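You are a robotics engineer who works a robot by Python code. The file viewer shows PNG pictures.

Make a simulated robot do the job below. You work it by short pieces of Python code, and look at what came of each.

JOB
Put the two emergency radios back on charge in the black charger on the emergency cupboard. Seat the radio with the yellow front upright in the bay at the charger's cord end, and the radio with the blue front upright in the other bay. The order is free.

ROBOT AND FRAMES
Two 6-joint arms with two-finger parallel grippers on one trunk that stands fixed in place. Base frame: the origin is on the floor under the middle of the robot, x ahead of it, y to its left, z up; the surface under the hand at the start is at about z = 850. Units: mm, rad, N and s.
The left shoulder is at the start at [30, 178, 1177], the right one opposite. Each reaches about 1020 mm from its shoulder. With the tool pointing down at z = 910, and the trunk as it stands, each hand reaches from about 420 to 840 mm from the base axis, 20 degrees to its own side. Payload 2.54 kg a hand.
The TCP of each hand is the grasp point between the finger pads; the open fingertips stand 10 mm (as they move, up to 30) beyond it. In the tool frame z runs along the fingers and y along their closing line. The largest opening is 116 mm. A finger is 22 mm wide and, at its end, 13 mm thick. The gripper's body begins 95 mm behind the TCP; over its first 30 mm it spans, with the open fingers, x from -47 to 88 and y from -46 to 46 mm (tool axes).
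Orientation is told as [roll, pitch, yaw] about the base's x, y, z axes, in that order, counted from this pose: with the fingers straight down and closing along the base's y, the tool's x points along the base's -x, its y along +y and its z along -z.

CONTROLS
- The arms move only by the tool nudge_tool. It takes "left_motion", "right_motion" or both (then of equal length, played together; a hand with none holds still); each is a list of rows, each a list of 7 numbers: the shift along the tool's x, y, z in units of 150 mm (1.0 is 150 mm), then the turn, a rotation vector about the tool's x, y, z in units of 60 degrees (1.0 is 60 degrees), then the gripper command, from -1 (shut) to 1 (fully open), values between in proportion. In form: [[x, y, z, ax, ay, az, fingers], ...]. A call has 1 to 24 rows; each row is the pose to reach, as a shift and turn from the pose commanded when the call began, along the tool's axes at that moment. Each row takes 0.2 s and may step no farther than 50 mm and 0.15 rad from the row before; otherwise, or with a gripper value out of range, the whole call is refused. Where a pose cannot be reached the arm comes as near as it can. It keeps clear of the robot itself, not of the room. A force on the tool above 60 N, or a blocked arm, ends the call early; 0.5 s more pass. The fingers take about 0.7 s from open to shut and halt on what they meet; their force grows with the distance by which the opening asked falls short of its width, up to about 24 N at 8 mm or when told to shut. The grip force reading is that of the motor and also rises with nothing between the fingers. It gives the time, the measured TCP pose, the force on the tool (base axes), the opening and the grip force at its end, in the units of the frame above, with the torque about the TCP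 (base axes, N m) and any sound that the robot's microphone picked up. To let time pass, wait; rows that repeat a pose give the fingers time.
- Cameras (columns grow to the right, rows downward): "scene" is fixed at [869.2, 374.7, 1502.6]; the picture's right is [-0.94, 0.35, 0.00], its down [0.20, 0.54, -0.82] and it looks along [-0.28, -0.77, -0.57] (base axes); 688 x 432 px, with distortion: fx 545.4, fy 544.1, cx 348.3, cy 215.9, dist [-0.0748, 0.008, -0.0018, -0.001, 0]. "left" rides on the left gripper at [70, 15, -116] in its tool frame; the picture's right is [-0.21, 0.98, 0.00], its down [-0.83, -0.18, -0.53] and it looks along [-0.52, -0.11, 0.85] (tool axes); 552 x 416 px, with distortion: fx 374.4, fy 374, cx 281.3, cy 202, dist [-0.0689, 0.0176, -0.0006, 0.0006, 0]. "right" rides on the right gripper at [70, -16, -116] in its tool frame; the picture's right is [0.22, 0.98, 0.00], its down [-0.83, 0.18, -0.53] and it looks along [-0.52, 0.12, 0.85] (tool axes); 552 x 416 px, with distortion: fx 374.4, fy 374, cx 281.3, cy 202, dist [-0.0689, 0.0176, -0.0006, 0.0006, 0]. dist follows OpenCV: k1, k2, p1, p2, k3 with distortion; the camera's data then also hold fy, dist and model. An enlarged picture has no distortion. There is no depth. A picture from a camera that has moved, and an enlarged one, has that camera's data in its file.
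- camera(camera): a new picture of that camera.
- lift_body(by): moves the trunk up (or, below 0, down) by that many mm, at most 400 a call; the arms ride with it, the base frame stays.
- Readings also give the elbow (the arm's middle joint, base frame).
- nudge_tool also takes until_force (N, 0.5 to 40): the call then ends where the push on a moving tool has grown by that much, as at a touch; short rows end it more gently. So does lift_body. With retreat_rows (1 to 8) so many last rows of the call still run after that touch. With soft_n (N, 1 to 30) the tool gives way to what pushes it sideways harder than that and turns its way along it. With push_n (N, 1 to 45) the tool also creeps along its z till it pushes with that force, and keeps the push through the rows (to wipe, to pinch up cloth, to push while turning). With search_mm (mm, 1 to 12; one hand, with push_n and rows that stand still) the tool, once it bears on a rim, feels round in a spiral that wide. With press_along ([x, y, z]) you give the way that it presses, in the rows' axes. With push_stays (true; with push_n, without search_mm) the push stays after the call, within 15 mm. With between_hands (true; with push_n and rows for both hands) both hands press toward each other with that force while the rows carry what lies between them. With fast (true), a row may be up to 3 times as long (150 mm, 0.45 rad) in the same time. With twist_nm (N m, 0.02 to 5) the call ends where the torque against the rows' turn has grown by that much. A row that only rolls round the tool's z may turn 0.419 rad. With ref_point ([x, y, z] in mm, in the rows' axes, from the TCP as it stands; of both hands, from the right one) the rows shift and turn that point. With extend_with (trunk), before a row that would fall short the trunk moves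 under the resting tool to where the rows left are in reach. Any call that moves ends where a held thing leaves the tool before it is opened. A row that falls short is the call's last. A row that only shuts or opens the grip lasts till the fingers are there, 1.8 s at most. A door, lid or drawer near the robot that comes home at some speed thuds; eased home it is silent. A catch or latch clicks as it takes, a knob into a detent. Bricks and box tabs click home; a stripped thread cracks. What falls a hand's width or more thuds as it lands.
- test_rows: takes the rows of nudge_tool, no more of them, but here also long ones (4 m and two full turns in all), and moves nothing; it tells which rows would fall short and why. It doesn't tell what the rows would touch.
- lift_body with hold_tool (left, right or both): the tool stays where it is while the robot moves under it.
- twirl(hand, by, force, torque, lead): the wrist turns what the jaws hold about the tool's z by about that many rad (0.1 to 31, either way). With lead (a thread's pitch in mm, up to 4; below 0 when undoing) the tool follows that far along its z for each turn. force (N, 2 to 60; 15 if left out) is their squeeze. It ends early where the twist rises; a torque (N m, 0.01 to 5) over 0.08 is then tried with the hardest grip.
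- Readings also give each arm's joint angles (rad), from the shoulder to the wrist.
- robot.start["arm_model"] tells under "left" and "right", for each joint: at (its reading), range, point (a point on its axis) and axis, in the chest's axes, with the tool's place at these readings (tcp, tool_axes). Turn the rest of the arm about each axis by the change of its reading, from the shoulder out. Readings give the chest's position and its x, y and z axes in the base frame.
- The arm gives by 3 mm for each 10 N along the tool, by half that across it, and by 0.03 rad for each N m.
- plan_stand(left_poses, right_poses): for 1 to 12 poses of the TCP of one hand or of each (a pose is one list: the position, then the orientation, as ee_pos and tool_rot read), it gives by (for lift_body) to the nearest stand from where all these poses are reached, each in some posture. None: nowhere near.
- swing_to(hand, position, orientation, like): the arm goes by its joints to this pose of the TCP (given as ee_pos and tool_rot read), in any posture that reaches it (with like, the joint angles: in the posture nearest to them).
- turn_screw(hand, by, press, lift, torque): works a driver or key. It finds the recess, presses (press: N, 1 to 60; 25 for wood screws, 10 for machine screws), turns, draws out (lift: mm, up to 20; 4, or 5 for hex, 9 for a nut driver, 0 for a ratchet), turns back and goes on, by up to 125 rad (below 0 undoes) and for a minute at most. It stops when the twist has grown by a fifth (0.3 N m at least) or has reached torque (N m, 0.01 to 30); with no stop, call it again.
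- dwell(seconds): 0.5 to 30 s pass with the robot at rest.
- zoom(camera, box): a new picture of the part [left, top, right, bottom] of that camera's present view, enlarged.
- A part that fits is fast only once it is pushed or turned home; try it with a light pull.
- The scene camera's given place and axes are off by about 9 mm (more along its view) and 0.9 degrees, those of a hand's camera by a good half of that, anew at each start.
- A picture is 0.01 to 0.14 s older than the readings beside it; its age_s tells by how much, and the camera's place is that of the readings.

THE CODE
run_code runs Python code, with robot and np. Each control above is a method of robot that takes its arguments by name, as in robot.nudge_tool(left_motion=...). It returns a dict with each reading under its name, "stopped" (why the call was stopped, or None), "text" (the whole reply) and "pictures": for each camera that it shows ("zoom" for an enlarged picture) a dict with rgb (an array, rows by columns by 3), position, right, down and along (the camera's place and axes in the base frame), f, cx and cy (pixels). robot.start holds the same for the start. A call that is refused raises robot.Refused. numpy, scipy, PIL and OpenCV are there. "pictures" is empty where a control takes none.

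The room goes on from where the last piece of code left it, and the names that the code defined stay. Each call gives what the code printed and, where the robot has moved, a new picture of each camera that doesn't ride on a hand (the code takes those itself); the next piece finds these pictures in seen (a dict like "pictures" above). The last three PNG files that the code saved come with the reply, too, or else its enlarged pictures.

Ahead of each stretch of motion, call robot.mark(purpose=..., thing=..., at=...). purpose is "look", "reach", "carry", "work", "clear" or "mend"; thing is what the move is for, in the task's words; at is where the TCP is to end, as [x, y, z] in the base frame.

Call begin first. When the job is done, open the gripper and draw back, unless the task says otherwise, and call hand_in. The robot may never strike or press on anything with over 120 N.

Request:
begin()

```text
The code runs in /workdir/runs/start0.
time_s: 0.0
left_ee_pos: [542.3, 43.4, 1117.0]
left_tool_rot: [0.0, 0.002, 0.001]
left_force: [0.6, -0.1, 0.4]
left_ft_torque: [0.0, 0.0, 0.03]
left_finger_gap: 115.9
left_finger_force: 0.0
left_joint angles: [-0.26, 0.382, 0.0, 2.014, 0.0, 1.569, 0.26]
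left_elbow: [157.7, 144.6, 1503.9]
right_ee_pos: [393.2, -396.7, 1180.1]
right_tool_rot: [0.0, 0.001, -0.001]
right_force: [0.5, 0.0, -0.2]
right_ft_torque: [0.03, 0.05, -0.01]
right_finger_gap: 115.8
right_finger_force: 0.2
right_joint angles: [0.545, 0.031, 0.0, 1.888, 0.0, 1.569, -0.545]
right_elbow: [41.0, -184.7, 1528.3]
trunk travel left (down, up): [-224.0, 316.0]
chest position: [3.3, -0.2, 1173.9]
chest axes: [[1.0, 0.0004, -0.0024], [-0.0004, 1.0, 0.0009], [0.0024, -0.0009, 1.0]]
at 0 s; pictures: scene
```

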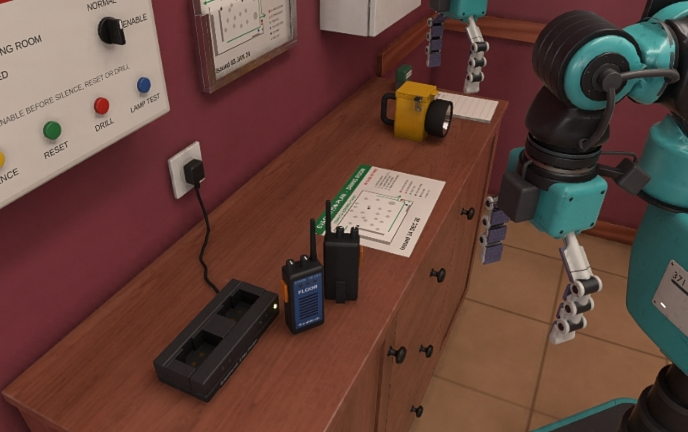

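```python
from PIL import Image
import cv2
print(robot.start.keys())
print(robot.start['arm_model'])
def save(p,name,s=1):
    im=Image.fromarray(p['rgb'])
    if s!=1: im=im.resize((int(im.width*s),int(im.height*s)),Image.LANCZOS)
    im.save(name)
z=robot.zoom(camera='scene',box=[140,190,380,410]); zp=z['pictures']['zoom']; save(zp,'z1.png')
print({k:v for k,v in zp.items() if k!='rgb'}, zp['rgb'].shape)
l=robot.camera(camera='left'); lp0=l['pictures']['left']; save(lp0,'l.png',2)
r=robot.camera(camera='right'); rp0=r['pictures']['right']; save(rp0,'r.png',2)
print({k:v for k,v in lp0.items() if k!='rgb'})
```

```text
dict_keys(['stopped', 'text', 'time_s', 'left_ee_pos', 'left_tool_rot', 'left_force', 'left_ft_torque', 'left_finger_gap', 'left_finger_force', 'left_joint angles', 'left_elbow', 'right_ee_pos', 'right_tool_rot', 'right_force', 'right_ft_torque', 'right_finger_gap', 'right_finger_force', 'right_joint angles', 'right_elbow', 'trunk travel left (down, up)', 'chest position', 'chest axes', 'pictures', 'arm_model'])
{'left': {'at': [-0.26005, 0.38293, 0.0, 2.01446, -0.00035, 1.5694, 0.2604], 'range': [[-2.25147, 2.25147], [-0.90757, 1.46608], [0.0, 0.0], [0.48869, 2.9147], [-2.86234, 2.86234], [-2.00713, 2.00713], [-3.00197, 3.00197]], 'point': [[27.6, 179.0, -162.5], [27.2, 179.1, 1.2], [65.2, 169.0, 99.7], [154.1, 145.4, 329.6], [439.3, 69.5, 190.2], [535.9, 43.8, 190.4], [536.2, 43.8, 125.4]], 'axis': [[-0.0024, 0.0009, 1.0], [0.0, 0.0, 0.0], [0.0, 0.0, 0.0], [0.0, 0.0, 0.0], [-0.9664, 0.2571, -0.0025], [0.2571, 0.9664, 0.0002], [-0.0039, 0.0008, 1.0]], 'slides': [False, False, False, False, False, False, False], 'tcp': [536.9, 43.6, -54.6], 'tool_axes': [[-1.0, -0.0004, -0.0039], [-0.0004, 1.0, -0.0008], [0.0039, -0.0008, -1.0]]}, 'right': {'at': [0.54437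, 0.03194, 0.0, 1.88862, 0.0007, 1.56957, -0.54472], 'range': [[-2.25147, 2.25147], [-0.90757, 1.46608], [0.0, 0.0], [0.48869, 2.9147], [-2.86234, 2.86234], [-2.00713, 2.00713], [-3.00197, 3.00197]], 'point': [[27.6, -177.3, -162.2], [27.2, -177.1, 1.5], [29.8, -178.8, 107.6], [36.0, -182.7, 355.0], [301.5, -343.3, 253.8], [387.0, -395.1, 254.0], [387.3, -395.1, 189.0]], 'axis': [[0.0024, -0.0009, -1.0], [0.0, 0.0, 0.0], [0.0, 0.0, 0.0], [0.0, 0.0, 0.0], [0.8555, -0.5178, 0.0025], [0.5178, 0.8555, 0.0011], [0.0038, -0.001, -1.0]], 'slides': [False, False, False, False, False, False, False], 'tcp': [388.0, -395.3, 9.0], 'tool_axes': [[-1.0, -0.0004, -0.0038], [-0.0004, 1.0, -0.001], [0.0038, -0.001, -1.0]]}}
{'position': array([ 869.2,  374.7, 1502.6]), 'right': array([-0.9384,  0.3456,  0.    ]), 'down': array([ 0.1977,  0.5368, -0.8202]), 'along': array([-0.2835, -0.7697, -0.5721]), 'f': 1049.5, 'cx': 517.6, 'cy': 50.1, 'age_s': 0.043} (433, 688, 3)
{'position': array([ 470.7,   56.6, 1233.2]), 'right': array([0.2149, 0.9766, 0.0011]), 'down': array([ 0.8265, -0.1826,  0.5325]), 'along': array([ 0.5203, -0.1136, -0.8464]), 'f': 374.4, 'cx': 281.3, 'cy': 202.0, 'fy': 374.0, 'dist': array([-0.0689,  0.0176, -0.0006,  0.0006,  0.    ]), 'model': 'radial', 'age_s': 0.03}
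at 0 s; pictures: z1.png, l.png, r.png
```

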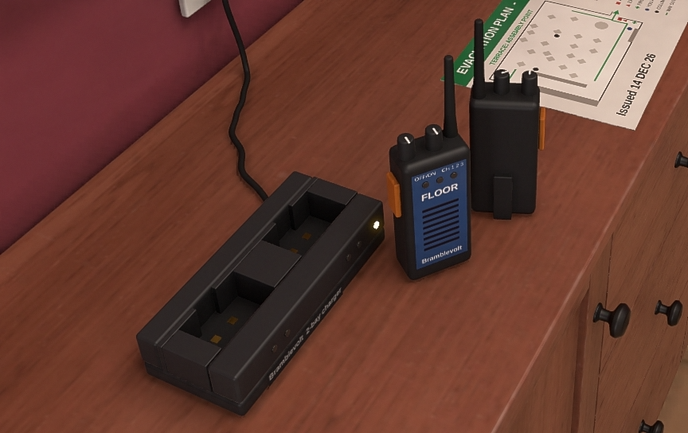

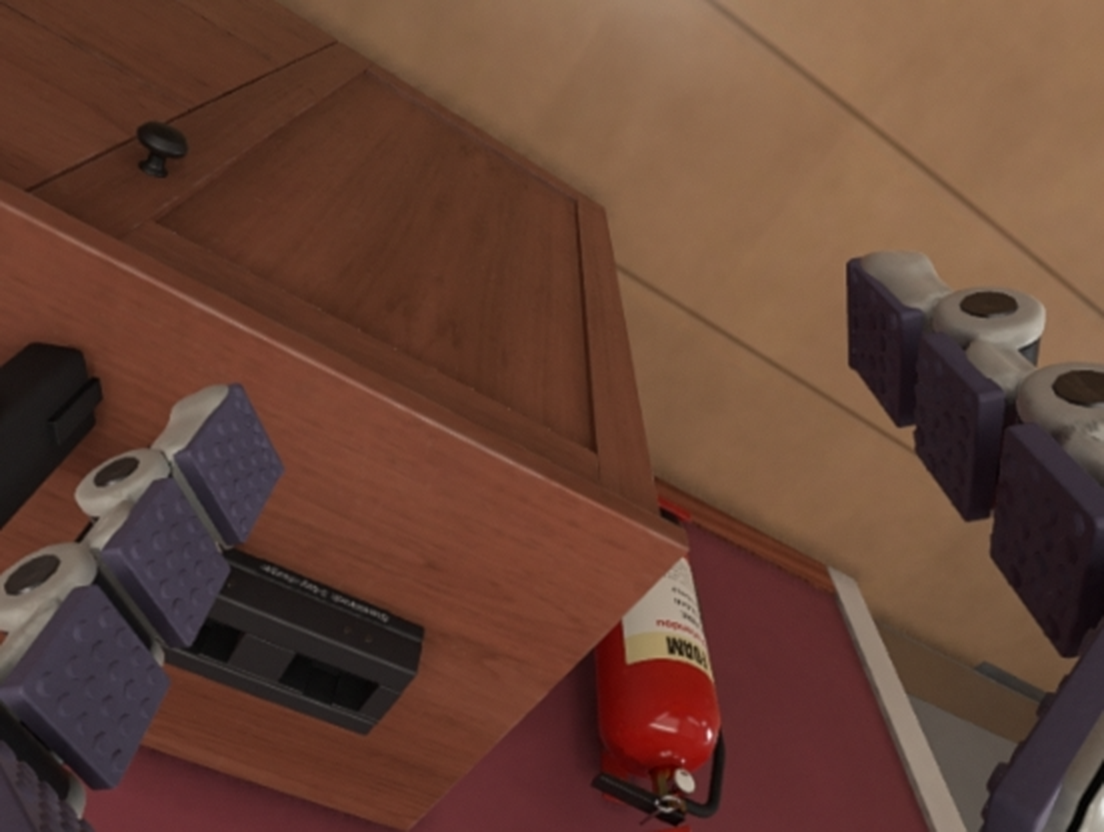

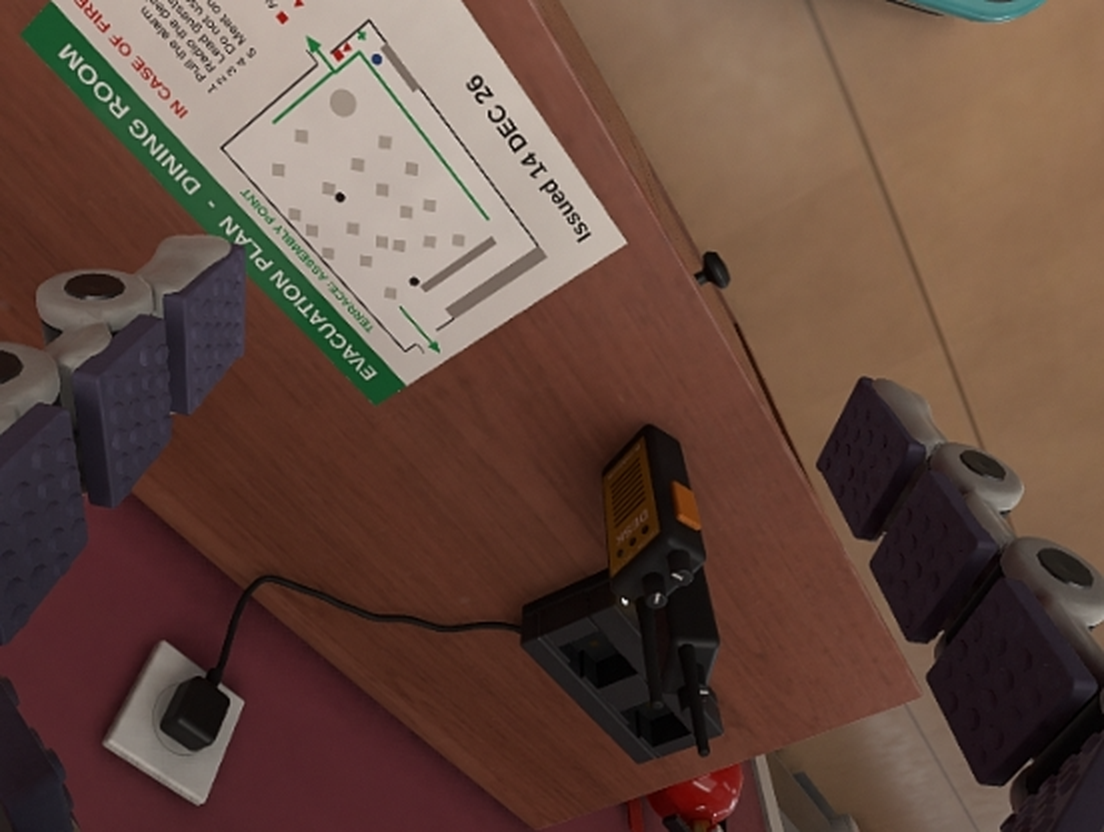

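```python
def zm(cam,box,name=None,s=1):
    z=robot.zoom(camera=cam,box=box)['pictures']['zoom']
    if name: save(z,name,s)
    print(name,{k:v for k,v in z.items() if k!='rgb'}, z['rgb'].shape)
    return z
def bright(p,name,s=2,g=0.55):
    a=(255*(p['rgb']/255.)**g).astype(np.uint8)
    im=Image.fromarray(a); im=im.resize((int(im.width*s),int(im.height*s)),Image.LANCZOS); im.save(name)
zc=zm('scene',[140,270,300,405]); bright(zc,'a.png')
zr=zm('scene',[260,195,400,340]); bright(zr,'b.png')
zrr=zm('right',[240,200,390,390]); bright(zrr,'c.png')
```

```text
None {'position': array([ 869.2,  374.7, 1502.6]), 'right': array([-0.9384,  0.3456,  0.    ]), 'down': array([ 0.1977,  0.5368, -0.8202]), 'along': array([-0.2835, -0.7697, -0.5721]), 'f': 1694.4, 'cx': 749.1, 'cy': -169.0, 'age_s': 0.043} (433, 688, 3)
None {'position': array([ 869.2,  374.7, 1502.6]), 'right': array([-0.9384,  0.3456,  0.    ]), 'down': array([ 0.1977,  0.5368, -0.8202]), 'along': array([-0.2835, -0.7697, -0.5721]), 'f': 1615.0, 'cx': 398.4, 'cy': 62.1, 'age_s': 0.043} (433, 688, 3)
None {'position': array([ 322.4, -413.5, 1296.2]), 'right': array([-0.2142,  0.9768,  0.0019]), 'down': array([0.8264, 0.1801, 0.5334]), 'along': array([ 0.5207,  0.1158, -0.8459]), 'f': 802.9, 'cx': 201.9, 'cy': 4.2, 'age_s': 0.019} (417, 552, 3)
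at 0 s; pictures: a.png, b.png, c.png
```

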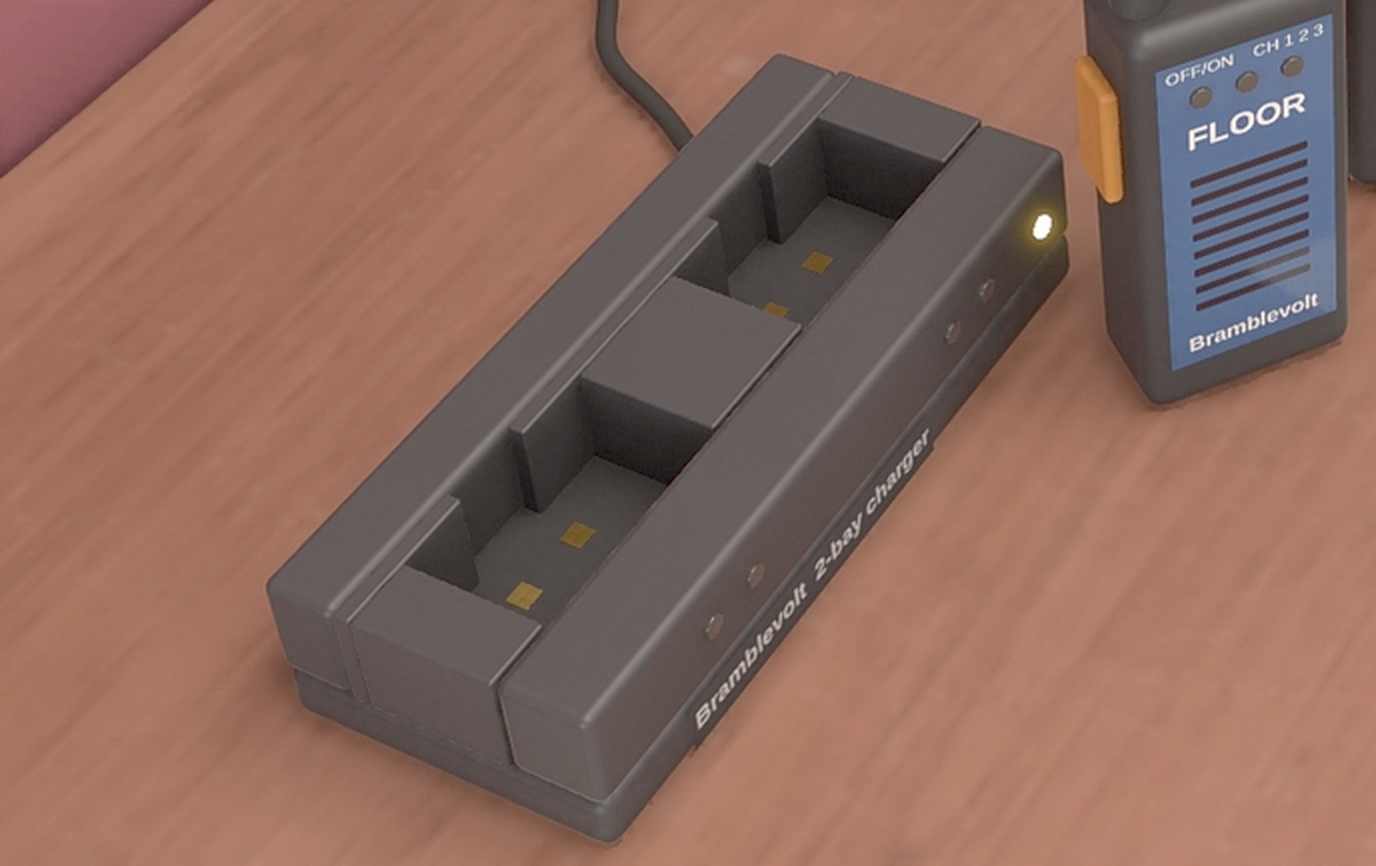

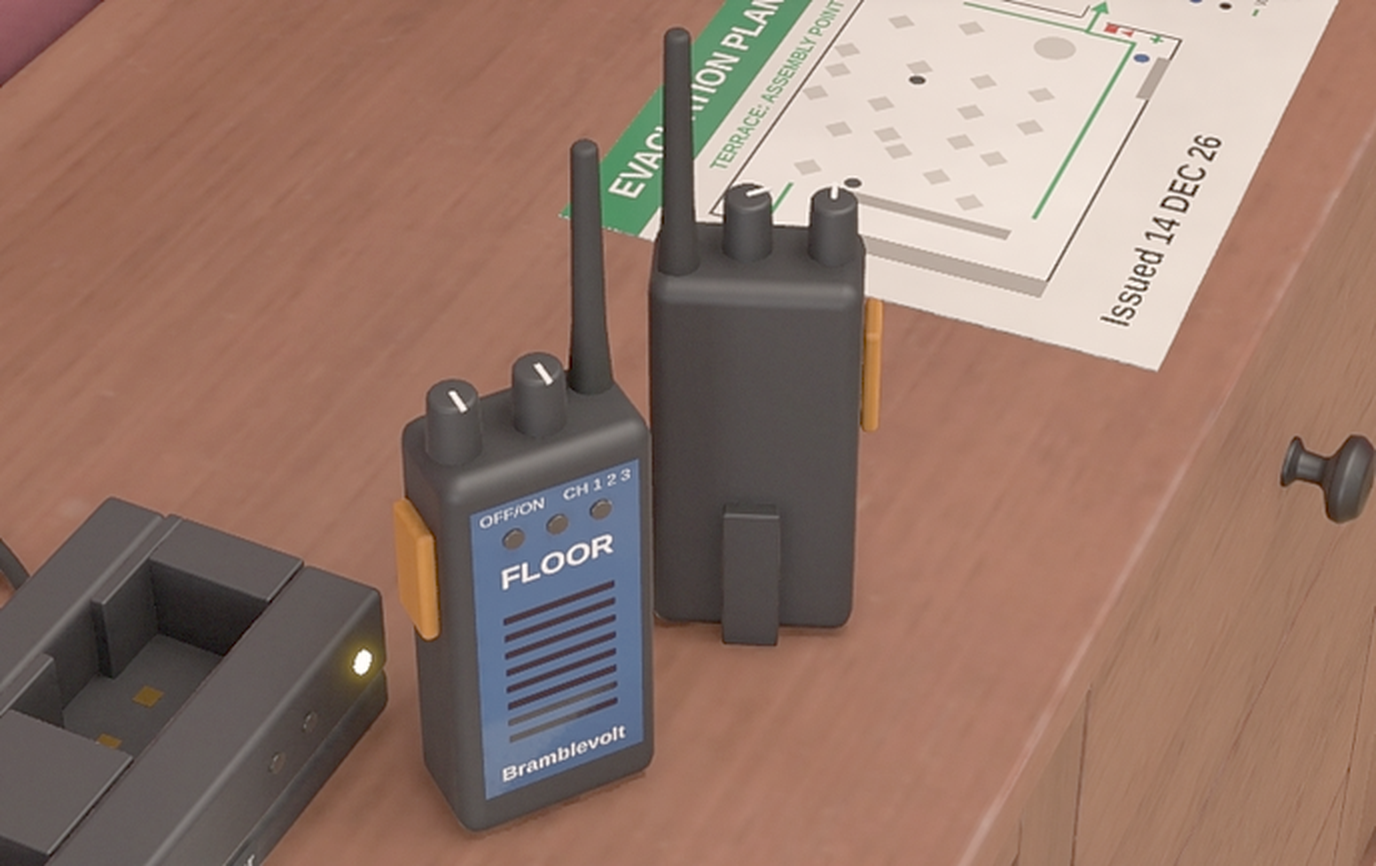

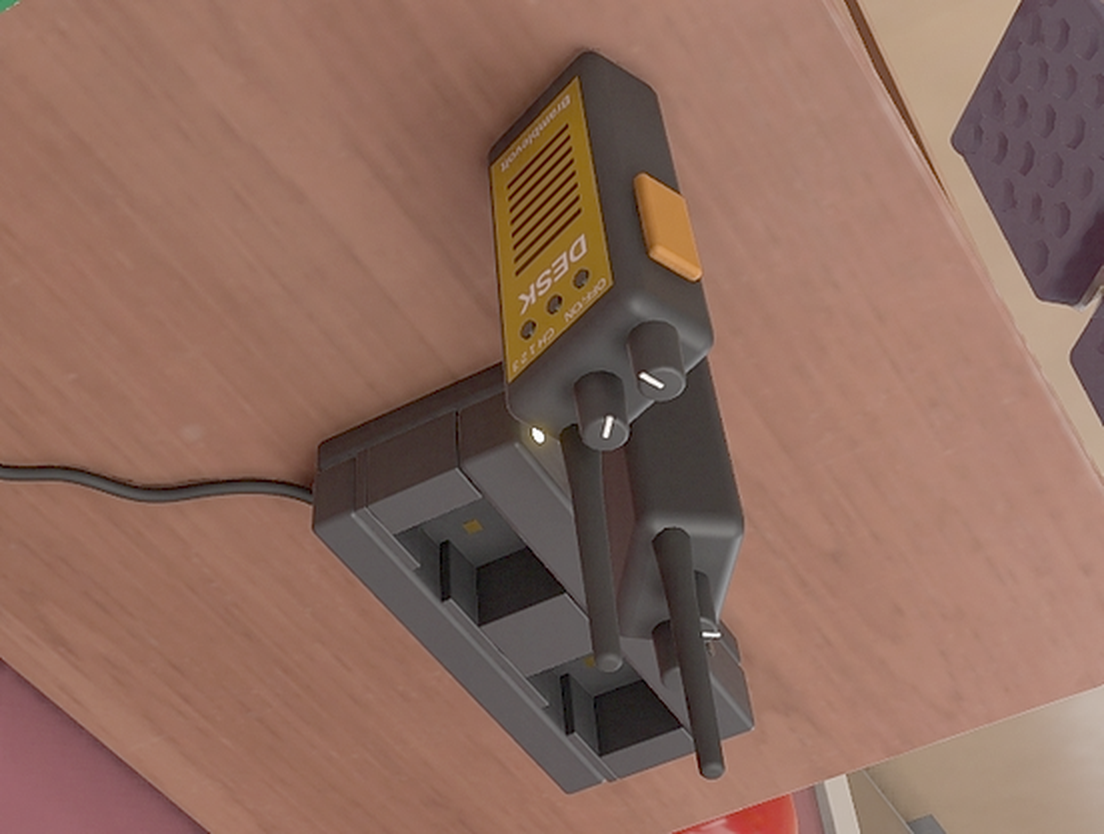

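```python
def ray(p,u,v):
    x=(u-p['cx'])/p['f']; y=(v-p['cy'])/p.get('fy',p['f'])
    if p.get('dist') is not None:
        K=np.array([[p['f'],0,p['cx']],[0,p['fy'],p['cy']],[0,0,1.]])
        x,y=cv2.undistortPoints(np.array([[[u,v]]],float),K,np.array(p['dist']))[0,0]
    d=x*np.array(p['right'])+y*np.array(p['down'])+np.array(p['along'])
    return np.array(p['position'],float),d/np.linalg.norm(d)
def onz(p,u,v,z):
    o,d=ray(p,u,v); return o+d*(z-o[2])/d[2]
def tri(*obs):
    A=np.zeros((3,3));b=np.zeros(3);R=[]
    for p,u,v in obs:
        o,d=ray(p,u,v);M=np.eye(3)-np.outer(d,d);A+=M;b+=M@o;R.append((o,M))
    X=np.linalg.solve(A,b)
    return X.round(1),[round(float(np.linalg.norm(M@(X-o))),1) for o,M in R]
def h(u,v,s=2): return ((u+.5)/s-.5,(v+.5)/s-.5)
np.set_printoptions(suppress=True,precision=3,linewidth=150)
print('led',tri((zc,*h(1042,227)),(zrr,*h(538,435))))
print('charger back cord corner',tri((zc,*h(778,55)),(zrr,*h(314,528))))
print('charger back far corner',tri((zc,*h(268,585)),(zrr,*h(570,793))))
print('charger front far corner',tri((zc,*h(587,722)),(zrr,*h(752,727))))
print('Y ant',tri((zr,*h(677,34)),(zrr,*h(608,662))))
print('B ant',tri((zr,*h(584,146)),(zrr,*h(711,770))))
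print('Y knob1',tri((zr,*h(834,198)),(zrr,*h(661,383))))
print('Y knob2',tri((zr,*h(747,195)),(zrr,*h(607,433))))
print('paper corner',tri((zr,*h(1160,370)),(rp0,*h(627,243))))
print('paper corner2',tri((zr,*h(559,215)),(rp0,*h(377,404))))
zl=zm('left',[80,260,230,380]); bright(zl,'a.png')
zl2=zm('left',[0,160,140,290]); bright(zl2,'b.png')
sp0=robot.start['pictures']['scene']; save(sp0,'c.png',2)
```

```text
led (array([ 757.9, -267.6,  874. ]), [2.2, 2.2])
charger back cord corner (array([ 811.5, -342.4,  887.3]), [2.7, 2.7])
charger back far corner (array([ 953.8, -201.7,  888.4]), [1.8, 1.8])
charger front far corner (array([ 891.3, -139.5,  888.1]), [1.1, 1.1])
Y ant (array([ 656.6, -288.7, 1044.5]), [1.6, 1.6])
B ant (array([ 694. , -249.2, 1044.7]), [1.3, 1.3])
Y knob1 (array([ 615.5, -280. ,  987.4]), [2.2, 2.2])
Y knob2 (array([ 637. , -288.9,  987.5]), [2.5, 2.5])
paper corner (array([ 478. , -339.9,  843.1]), [3.7, 3.7])
paper corner2 (array([ 635.1, -485.5,  841.8]), [4.9, 4.9])
None {'position': array([ 470.7,   56.6, 1233.2]), 'right': array([0.215, 0.977, 0.001]), 'down': array([ 0.827, -0.183,  0.532]), 'along': array([ 0.52 , -0.114, -0.846]), 'f': 1236.9, 'cx': 705.3, 'cy': -192.6, 'age_s': 0.03} (417, 552, 3)
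None {'position': array([ 470.7,   56.6, 1233.2]), 'right': array([0.215, 0.977, 0.001]), 'down': array([ 0.827, -0.183,  0.532]), 'along': array([ 0.52 , -0.114, -0.846]), 'f': 1153.5, 'cx': 931.2, 'cy': 133.9, 'age_s': 0.03} (417, 552, 3)
at 0 s; pictures: a.png, b.png, c.png
```

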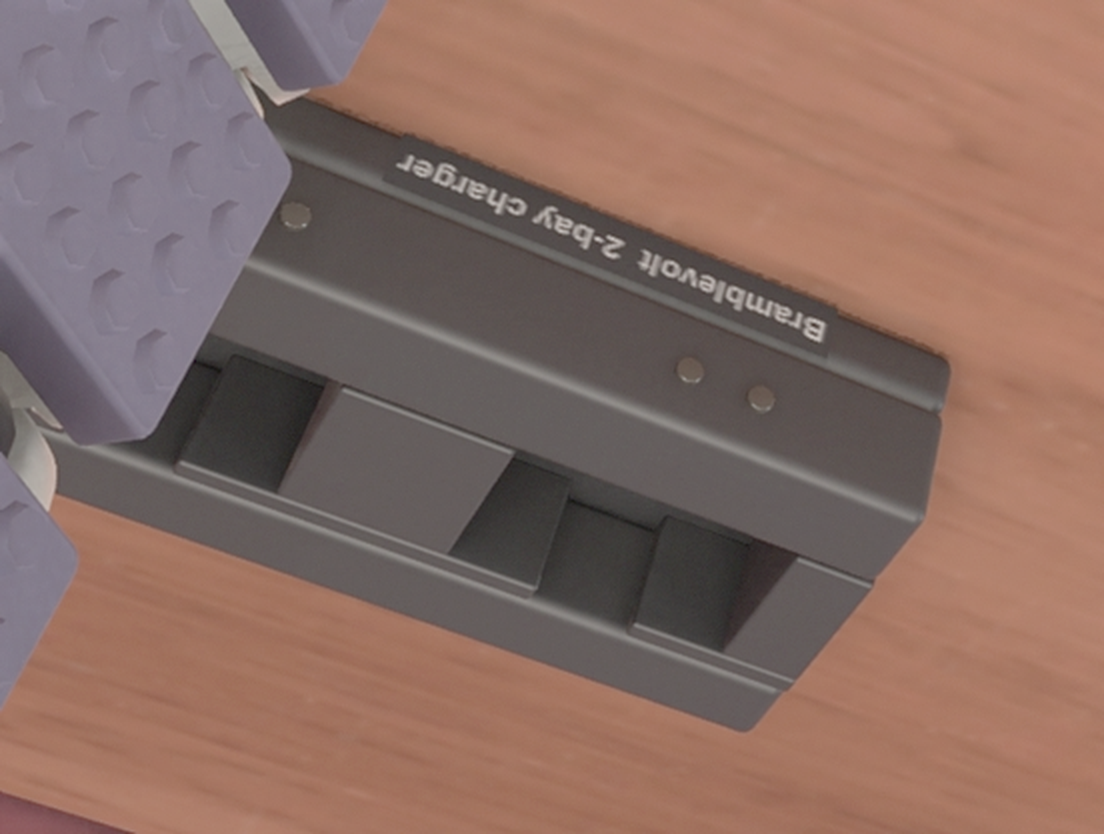

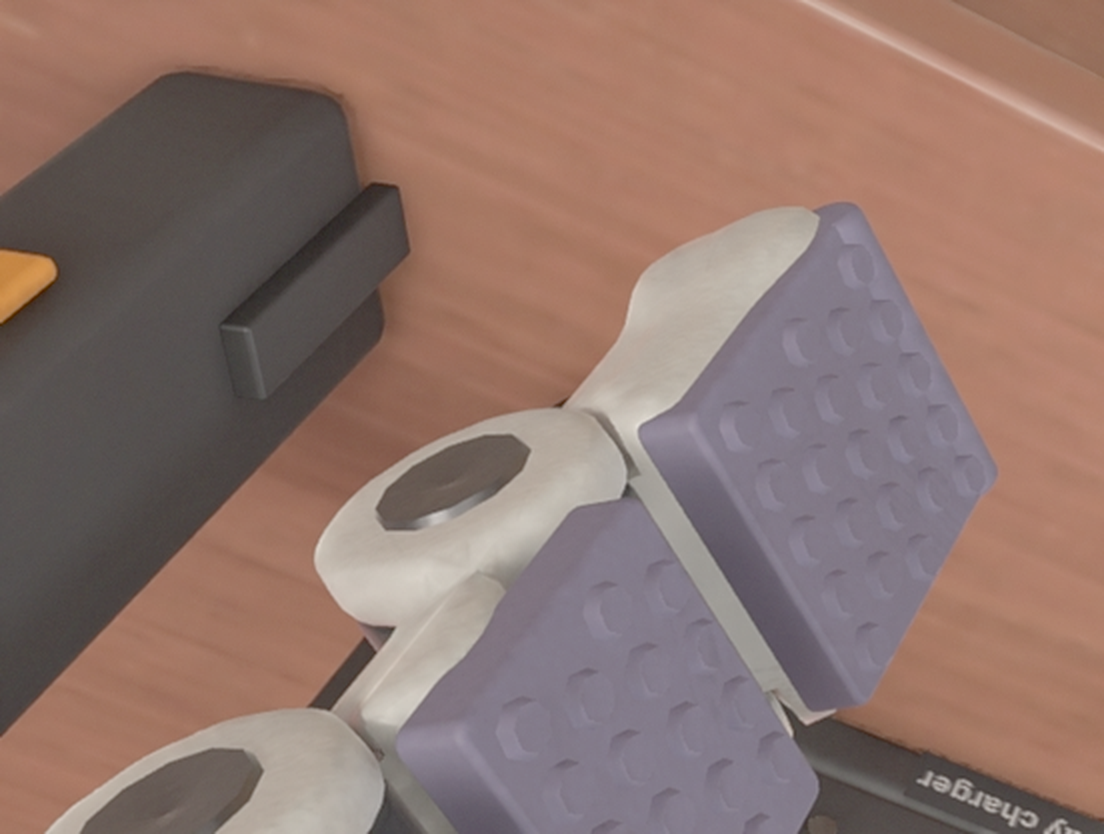

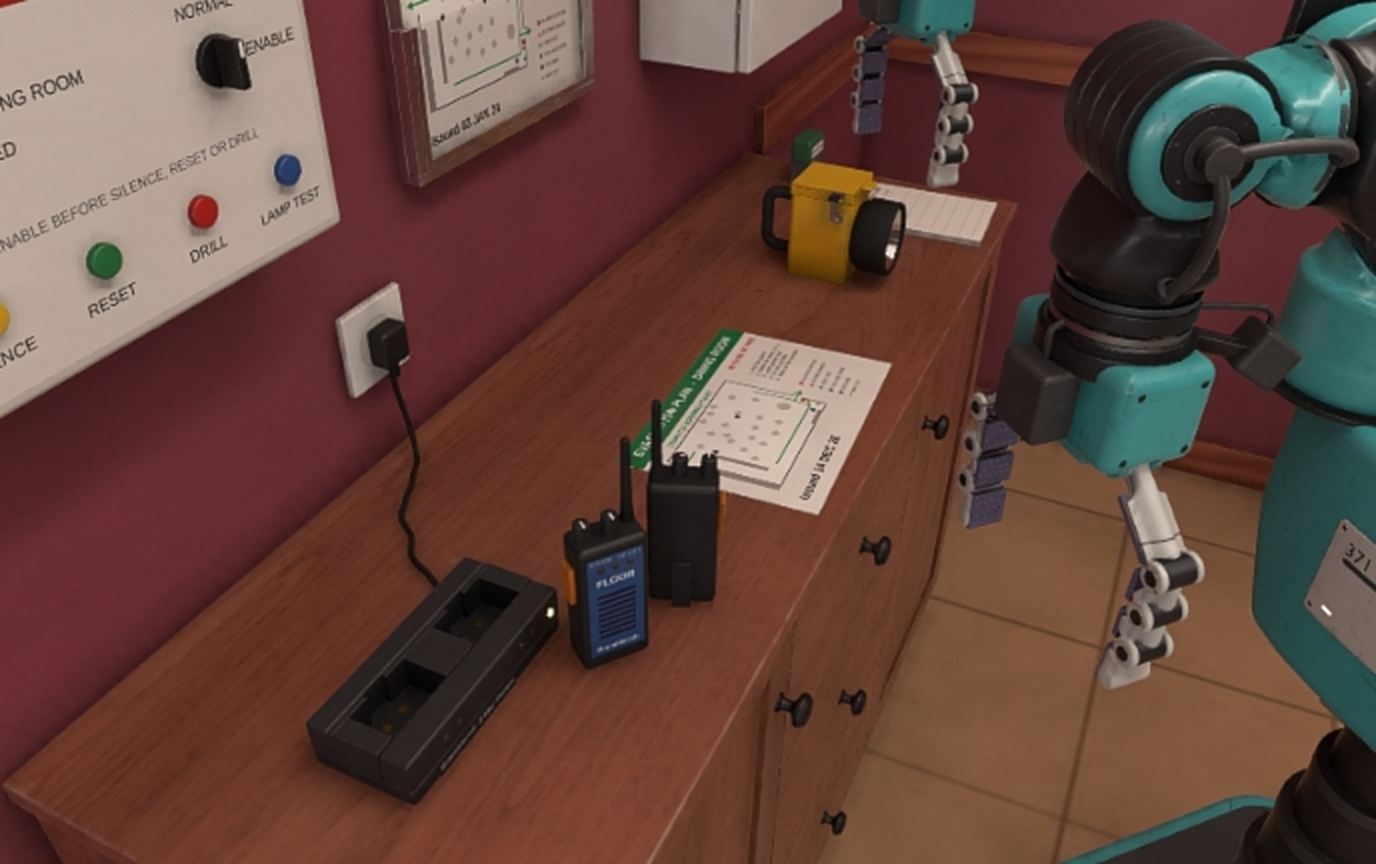

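```python
from scipy.optimize import least_squares
from scipy.spatial.transform import Rotation as Rot
pics={'zc':(zc,'s'),'zr':(zr,'s'),'sp0':(sp0,'s'),'zrr':(zrr,'r'),'rp0':(rp0,'r'),'zl':(zl,'l'),'zl2':(zl2,'l'),'lp0':(lp0,'l')}
obs={
'led':[('zc',1042,227),('zrr',538,435)],
'ledb1':[('zc',714,625),('zl',762,398)],
'ledb2':[('zc',756,574),('zl',690,370)],
'leda1':[('zc',953,331),('zl',296,215)],
'A_ff':[('zc',801,326),('zl',343,386)],
'B_fc':[('zc',712,428),('zl',514,453)],
'A_bf':[('zc',676,277),('zl',279,494),('zrr',478,626)],
'B_bc':[('zc',582,377),('zl',449,554),('zrr',527,677)],
'B_ff':[('zc',541,627),('zl',799,558)],
'B_bf':[('zc',405,567),('zl',724,650),('zrr',600,755)],
'A_bc':[('zc',820,119),('zrr',394,534)],
'A_fc':[('zc',945,163),('zrr',482,497)],
'contA':[('zc',775,311),('zrr',473,526)],
'T_fl':[('lp0',686,552),('rp0',920,695)],
'T_bl':[('lp0',410,828),('sp0',6,785)],
'T_p1':[('zr',1160,370),('rp0',627,243)],
'T_p2':[('zr',559,215),('rp0',377,404)],
'T_d1':[('zr',852,183),('rp0',414,281)],
'T_d2':[('zr',917,80),('rp0',340,197)],
'T_d3':[('zr',1142,58),('rp0',377,59)],
'Yant':[('zr',677,34),('zrr',608,662)],
'Bant':[('zr',584,146),('zrr',711,770)],
'Yk1':[('zr',834,198),('zrr',661,383)],
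'Yk2':[('zr',747,195),('zrr',607,433)],
'Yrib1':[('zr',778,516),('zl2',248,330)],
'Yrib2':[('zr',724,513),('zl2',268,396)],
}
def corr(p,e):
    q=dict(p); R=Rot.from_rotvec(e[3:]).as_matrix()
    q['position']=np.array(p['position'])+e[:3]
    for k in('right','down','along'): q[k]=R@np.array(p[k])
    return q
def proj(p,X):
    X=np.atleast_2d(X)-np.array(p['position']); z=X@np.array(p['along']); x=X@np.array(p['right'])/z; y=X@np.array(p['down'])/z
    if p.get('dist') is not None:
        k1,k2,p1,p2,k3=p['dist']; r2=x*x+y*y; f=1+k1*r2+k2*r2*r2
        x,y=x*f+2*p1*x*y+p2*(r2+2*x*x), y*f+p1*(r2+2*y*y)+2*p2*x*y
    return np.stack([p['cx']+p['f']*x,p['cy']+p.get('fy',p['f'])*y],1)
names=list(obs)
X0=np.array([tri(*[(pics[n][0],*h(u,v)) for n,u,v in obs[k]])[0] for k in names])
def res(x):
    E={'s':x[0:6],'l':x[6:12],'r':x[12:18]}; zt,zch=x[18:20]; X=x[20:].reshape(-1,3); r=[]
    for c,s in (('s',1),('l',.55),('r',.55)):
        r+=list(E[c][:3]/(5.5*s))+list(E[c][3:]/(np.radians(.55)*s))
    P={n:corr(p,E[c]) for n,(p,c) in pics.items()}
    for i,k in enumerate(names):
        for n,u,v in obs[k]:
            r+=list((proj(P[n],X[i])[0]-h(u,v))/(0.8 if n[0]=='z' else 0.7))
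        if k[:2]=='T_': r.append((X[i,2]-zt)/0.5)
        if k[:2] in('A_','B_'): r.append((X[i,2]-zch)/0.3)
    return np.array(r)
s=least_squares(res,np.r_[np.zeros(18),845,888,X0.ravel()],x_scale='jac',loss='soft_l1')
print(s.cost,s.x[:18].reshape(3,6),s.x[18:20])
PT=dict(zip(names,s.x[20:].reshape(-1,3)))
for k in names: print(k,PT[k].round(1))
E={'s':s.x[0:6],'l':s.x[6:12],'r':s.x[12:18]}
P={n:corr(p,E[c]) for n,(p,c) in pics.items()}
for b in 'AB':
    c=np.mean([PT[b+'_'+k] for k in('ff','fc','bf','bc')],0); u=(PT[b+'_ff']+PT[b+'_bf']-PT[b+'_fc']-PT[b+'_bc'])/2; v=(PT[b+'_ff']+PT[b+'_fc']-PT[b+'_bf']-PT[b+'_bc'])/2
    print(b,c,np.linalg.norm(u),np.degrees(np.arctan2(u[1],u[0])),np.linalg.norm(v),np.degrees(np.arctan2(v[1],v[0])))
```

```text
13.704365928397603 [[-1.58  -5.744  2.418  0.008  0.01  -0.005]
 [ 0.968  2.159 -1.204  0.004 -0.006 -0.002]
 [-0.468 -0.565  0.454  0.001  0.     0.009]] [847.272 892.753]
led [ 749.4 -264.1  878.3]
ledb1 [ 851.2 -163.2  880.2]
ledb2 [ 839.6 -174.7  880.2]
leda1 [ 779.6 -234.1  880.1]
A_ff [ 815.7 -236.4  892.6]
B_fc [ 842.  -210.8  892.8]
A_bf [ 842.4 -263.5  892.8]
B_bc [ 868.6 -237.2  893. ]
B_ff [ 887.6 -165.5  892.7]
B_bf [ 914.1 -192.8  892.6]
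A_bc [ 797.  -307.9  892.8]
A_fc [ 770.  -280.7  892.8]
contA [ 818.7 -271.   865. ]
T_fl [849.5  65.4 847.2]
T_bl [1164.6 -249.5  847.3]
T_p1 [ 471.5 -337.   847.4]
T_p2 [ 627.8 -480.2  847.3]
T_d1 [ 527.3 -464.5  847.3]
T_d2 [ 482.2 -515.5  847.3]
T_d3 [ 399.1 -501.5  847.2]
Yant [ 649.6 -286.6 1047.3]
Bant [ 686.9 -247.2 1047.4]
Yk1 [ 608.6 -278.   990.8]
Yk2 [ 630.  -286.6  990.9]
Yrib1 [ 630.  -261.3  898. ]
Yrib2 [ 643.8 -266.9  897.4]
A [ 806.275 -272.109  892.75 ] 63.518413603960134 44.26813655389408 38.23209021345404 134.65598423287378
B [ 878.085 -201.569  892.766] 63.95449642986857 44.57171750717493 37.7662658212822 134.76095077335376
at 0 s; pictures: none, as the robot has not moved
```

```python
ZT=847.3
for n,(u,v,z) in {'Bk1':(452,394,990.8),'Bk2':(538,367,990.8),'Bant':(584,146,1047.3)}.items():
    PT[n]=onz(P['zr'],*h(u,v),z); print(n,PT[n])
d=PT['Bk2']-PT['Bk1']; print(np.linalg.norm(d),np.degrees(np.arctan2(d[1],d[0])))
def rframe(fdeg):
    # columns: a (toward antenna side), f (front normal), up  (f x a = up)
    f=np.radians(fdeg); return np.array([[-np.sin(f),np.cos(f),0],[np.cos(f),np.sin(f),0],[0,0,1]]).T
def boxedges(lo,hi):
    c=np.array([[x,y,z] for x in(lo[0],hi[0]) for y in (lo[1],hi[1]) for z in (lo[2],hi[2])],float)
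    return [(c[i],c[j]) for i in range(8) for j in range(i+1,8) if bin(i^j).count('1')==1]
def radio_edges(W=60,T=35,H=128):
    return boxedges((-W/2,-T/2,0),(W/2,T/2,H))+boxedges((-8,-T/2-6,0),(8,-T/2,50))+boxedges((-W/2-5,-10,72),(-W/2,10,112))+[(np.array([21,-6,H]),np.array([21,-6,200]))]
def draw(p,sets,name,s=2,g=.55):
    a=(255*(p['rgb']/255.)**g).astype(np.uint8); a=cv2.resize(a,None,fx=s,fy=s,interpolation=cv2.INTER_CUBIC)
    for edges,o,R,col in sets:
        for e0,e1 in edges:
            q=(proj(p,np.array([o+R@e0,o+R@e1]))+.5)*s-.5
            if np.abs(q).max()<1e4: cv2.line(a,tuple((q[0]*16).astype(int).tolist()),tuple((q[1]*16).astype(int).tolist()),col,1,cv2.LINE_AA,4)
    Image.fromarray(a).save(name)
fB=np.degrees(np.arctan2(d[1],d[0]))-90; fY=-112
RB=rframe(fB);RY=rframe(fY)
oB=PT['Bk1']+RB[:,0]*20;oB[2]=ZT; oY=PT['Yk1']+RY[:,0]*20;oY[2]=ZT
print(oB,fB,oY,RB.T@(PT['Bant']-oB),RY.T@(PT['Yant']-oY),RY.T@(PT['Yrib1']-oY),RY.T@(PT['Yrib2']-oY))
S=[(radio_edges(),oB,RB,(0,255,255)),(radio_edges(),oY,RY,(0,255,0))]
draw(P['zr'],S,'a.png');draw(P['zrr'],S,'b.png');draw(P['zl2'],S,'c.png')
```

```text
Bk1 [ 726.696 -233.582  990.8  ]
Bk2 [ 703.715 -236.473  990.8  ]
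Bant [ 686.79  -247.215 1047.3  ]
23.161906437887176 -172.82860353290644
[ 706.853 -236.078  847.3  ] -262.8286035329064 [ 627.128 -285.444  847.3  ] [ 21.295  -8.545 200.   ] [ 21.287  -7.391 200.021] [ -6.376 -23.452  50.658] [  8.494 -23.428  50.077]
at 0 s; pictures: a.png, b.png, c.png
```

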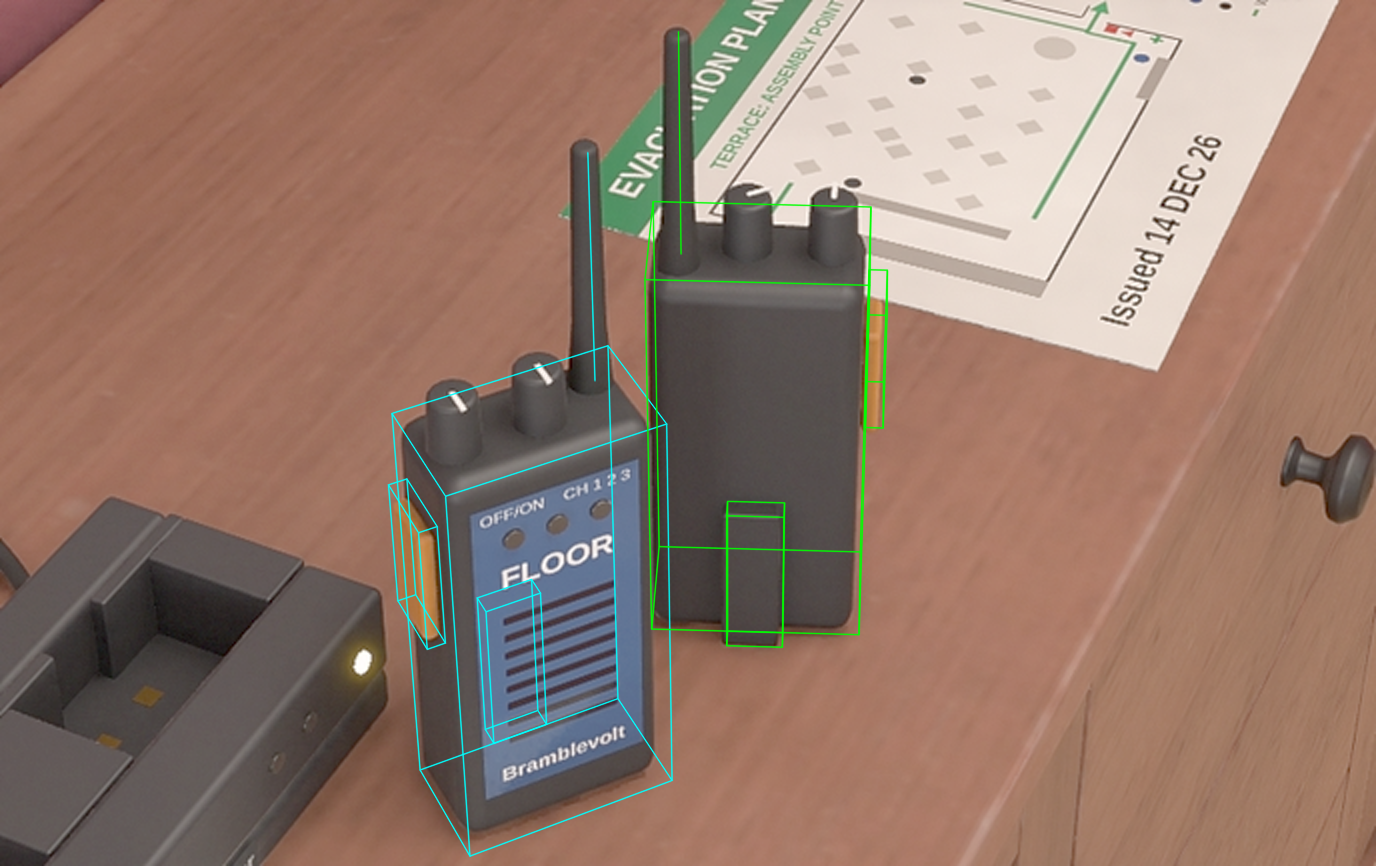

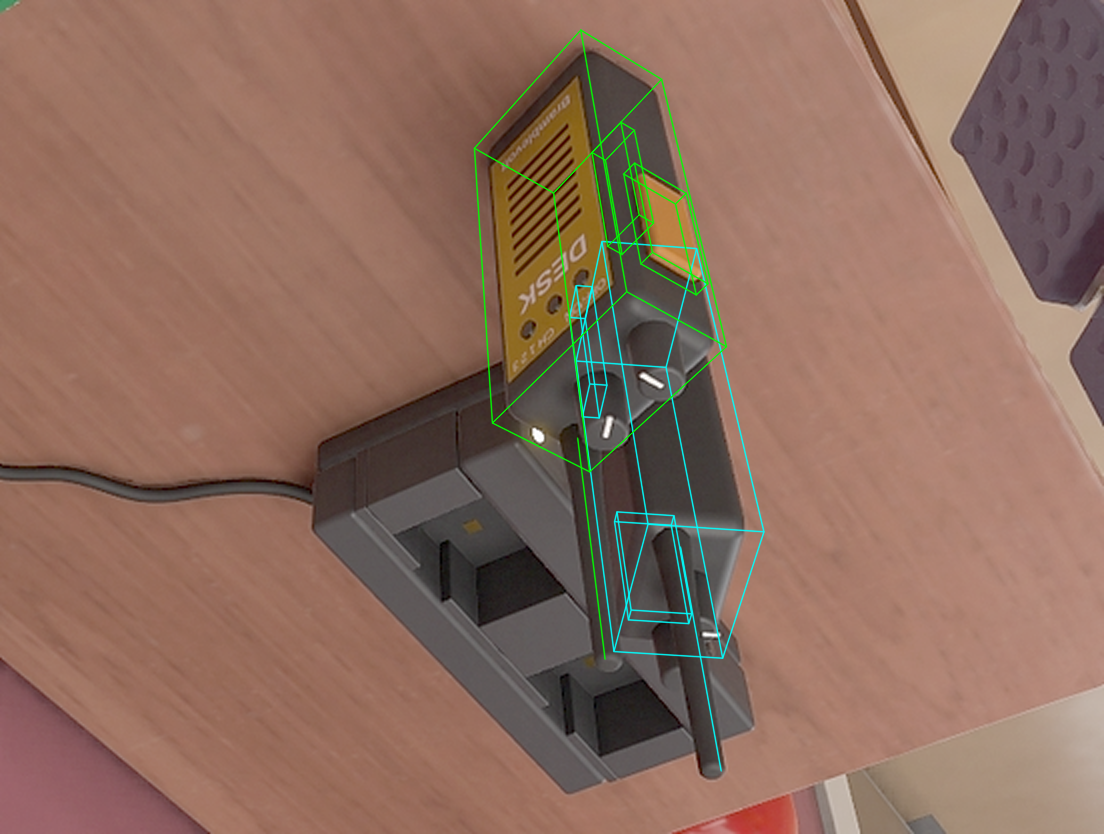

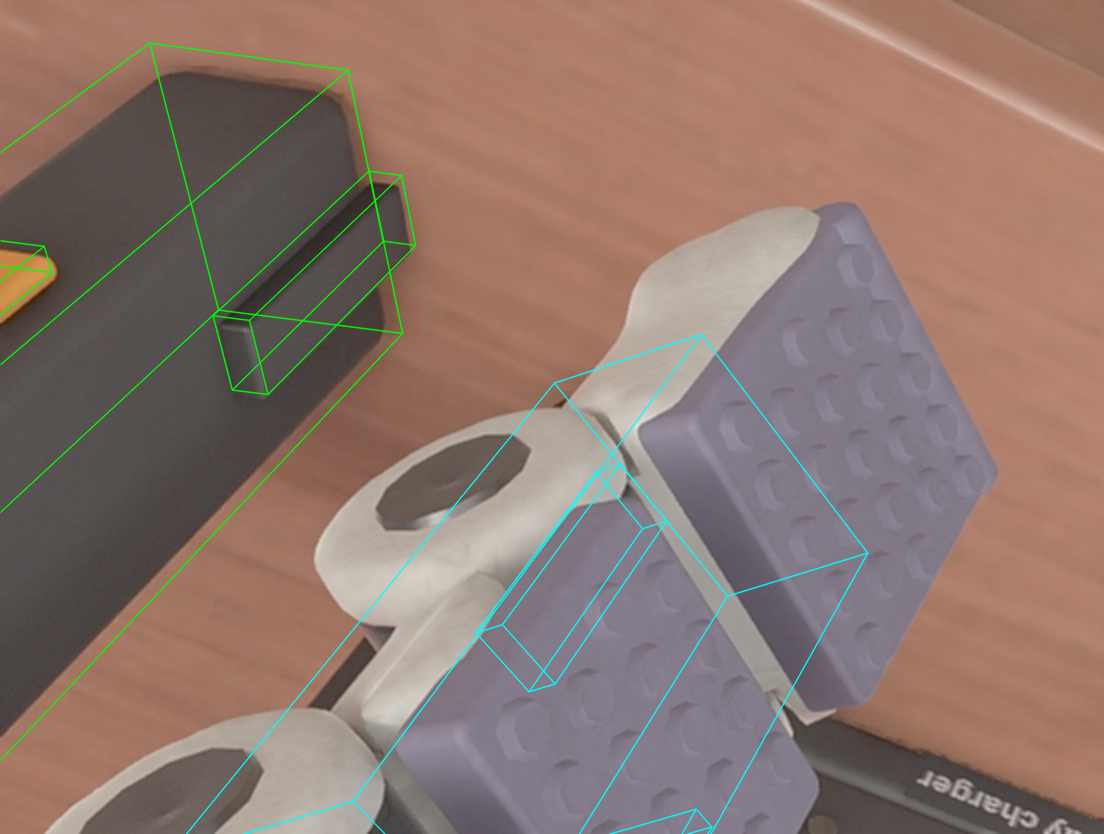

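```python
from scipy.spatial.transform import Slerp
R0=np.diag([-1.,1,-1]); UP=np.array([0,0,1.])
def Rof(rpy): return Rot.from_euler('xyz',rpy).as_matrix()@R0
def rpy(R): return Rot.from_matrix(R@R0).as_euler('xyz')
def pose(r,hd): return np.array(r[hd+'_ee_pos'],float),Rof(r[hd+'_tool_rot'])
CMD={hd:pose(robot.start,hd) for hd in('left','right')}; GAP={'left':116,'right':116}
def torows(hd,path):
    p0,Ra=CMD[hd]
    return [list(map(float,np.r_[Ra.T@(p-p0)/150,Rot.from_matrix(Ra.T@R).as_rotvec()/(np.pi/3),np.clip(g/58-1,-1,1)])) for p,R,g in path]
def ease(s): return s*s*(3-2*s)
def line(a,b,n,g0,g1=None):
    g1=g0 if g1 is None else g1
    sl=Slerp([0,1],Rot.from_matrix([a[1],b[1]]))
    return [(a[0]+(b[0]-a[0])*ease(i/n),sl(ease(i/n)).as_matrix(),g0+(g1-g0)*min(1,i/min(n,5))) for i in range(1,n+1)]
def steps(hd,path):
    L=[CMD[hd]]+[q[:2] for q in path]
    return max(np.linalg.norm(b[0]-a[0]) for a,b in zip(L,L[1:])),max(Rot.from_matrix(a[1].T@b[1]).magnitude() for a,b in zip(L,L[1:]))
def run(hd,path,**k):
    global last
    last=robot.nudge_tool(**{hd+'_motion':torows(hd,path)},**k)
    CMD[hd]=path[-1][:2] if not last['stopped'] else pose(last,hd); GAP[hd]=path[-1][2]
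    print('\n'.join(l for l in last['text'].split('\n') if not l.startswith('right' if hd=='left' else 'left')))
    print('cmd',path[-1][0],rpy(path[-1][1]))
    return last
def side_grasp(o,R,t=74,hc=51,back=15):
    a,f,u=R.T; t=np.radians(t); z=-f*np.sin(t)-u*np.cos(t); x=u*np.sin(t)-f*np.cos(t)
    return o+u*hc-z*back,np.array([x,np.cross(z,x),z]).T
def top_grasp(o,R,t=20,hc=104,back=17):
    a,f,u=R.T; t=np.radians(t); z=-a*np.sin(t)-u*np.cos(t); x=u*np.sin(t)-a*np.cos(t)
    return o+u*hc-z*back,np.array([x,np.cross(z,x),z]).T
oB=np.array([707.5,-237.5,ZT]);oY=np.array([628.3,-285,ZT]);RB=rframe(97.2)
RC=rframe(134.6); cA=np.array([806.3,-272.1,865.]);cB=np.array([878.1,-201.6,865.])
gB=side_grasp(oB,RB); sB=side_grasp(cB,RC); gY=top_grasp(oY,RY); sY=top_grasp(cA,RC)
preB=(gB[0]-gB[1][:,2]*65,gB[1])
print(gB[0],rpy(gB[1]),sB[0],rpy(sB[1]),gY[0],rpy(gY[1]),sY[0],rpy(sY[1]))
pth=line(CMD['left'],preB,22,116,78); print(steps('left',pth))
print(robot.test_rows(left_motion=torows('left',[(*preB,78),(*gB,78),(gB[0]+UP*70,gB[1],0),(sB[0]+UP*50,sB[1],0),(*sB,0)]))['text'])
print(robot.test_rows(right_motion=torows('right',[(gY[0]+UP*110,gY[1],70),(*gY,70),(gY[0]+UP*70,gY[1],0),(sY[0]+UP*50,sY[1],0),(*sY,0),(sY[0]+UP*120,sY[1],0)]))['text'])
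for u,v in[(1000,410),(1027,442),(1008,348),(1035,378)]:
    o,d=ray(P['sp0'],*h(u,v)); print([(o+d*(y-o[1])/d[1]-CMD['left'][0]).round(0) for y in(18,68)])
zq=zm('scene',[275,250,335,335]); bright(zq,'a.png')
```

```text
[ 705.693 -223.195  902.435] [-0.     1.292  1.696] [ 867.976 -191.333  920.135] [0.    1.292 2.349] [ 633.691 -287.178  967.275] [ 0.     0.349 -0.384] [ 802.16  -276.183  984.975] [ 0.     0.349 -2.363]
(np.float64(22.004611995925092), 0.13783166860888296)
left hand would fall short: row 5 (row 5: joint 2 at its end (1 is at the shoulder); short by 16.0 mm and 0.0 rad; the last pose is in reach with the trunk moved by -50.0 mm; with extend_with the robot looks for a place from which the rows are in reach)
every row is in reach
[array([ 36., -25., 100.]), array([ 77.,  25., 141.])]
[array([ 15., -25.,  76.]), array([ 59.,  25., 120.])]
[array([ 38., -25., 135.]), array([ 79.,  25., 171.])]
[array([ 19., -25., 115.]), array([ 62.,  25., 154.])]
None {'position': array([ 869.2,  374.7, 1502.6]), 'right': array([-0.938,  0.346,  0.   ]), 'down': array([ 0.198,  0.537, -0.82 ]), 'along': array([-0.283, -0.77 , -0.572]), 'f': 2749.5, 'cx': 563.0, 'cy': -172.5, 'age_s': 0.043} (433, 688, 3)
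at 0 s; pictures: scene, a.png
```

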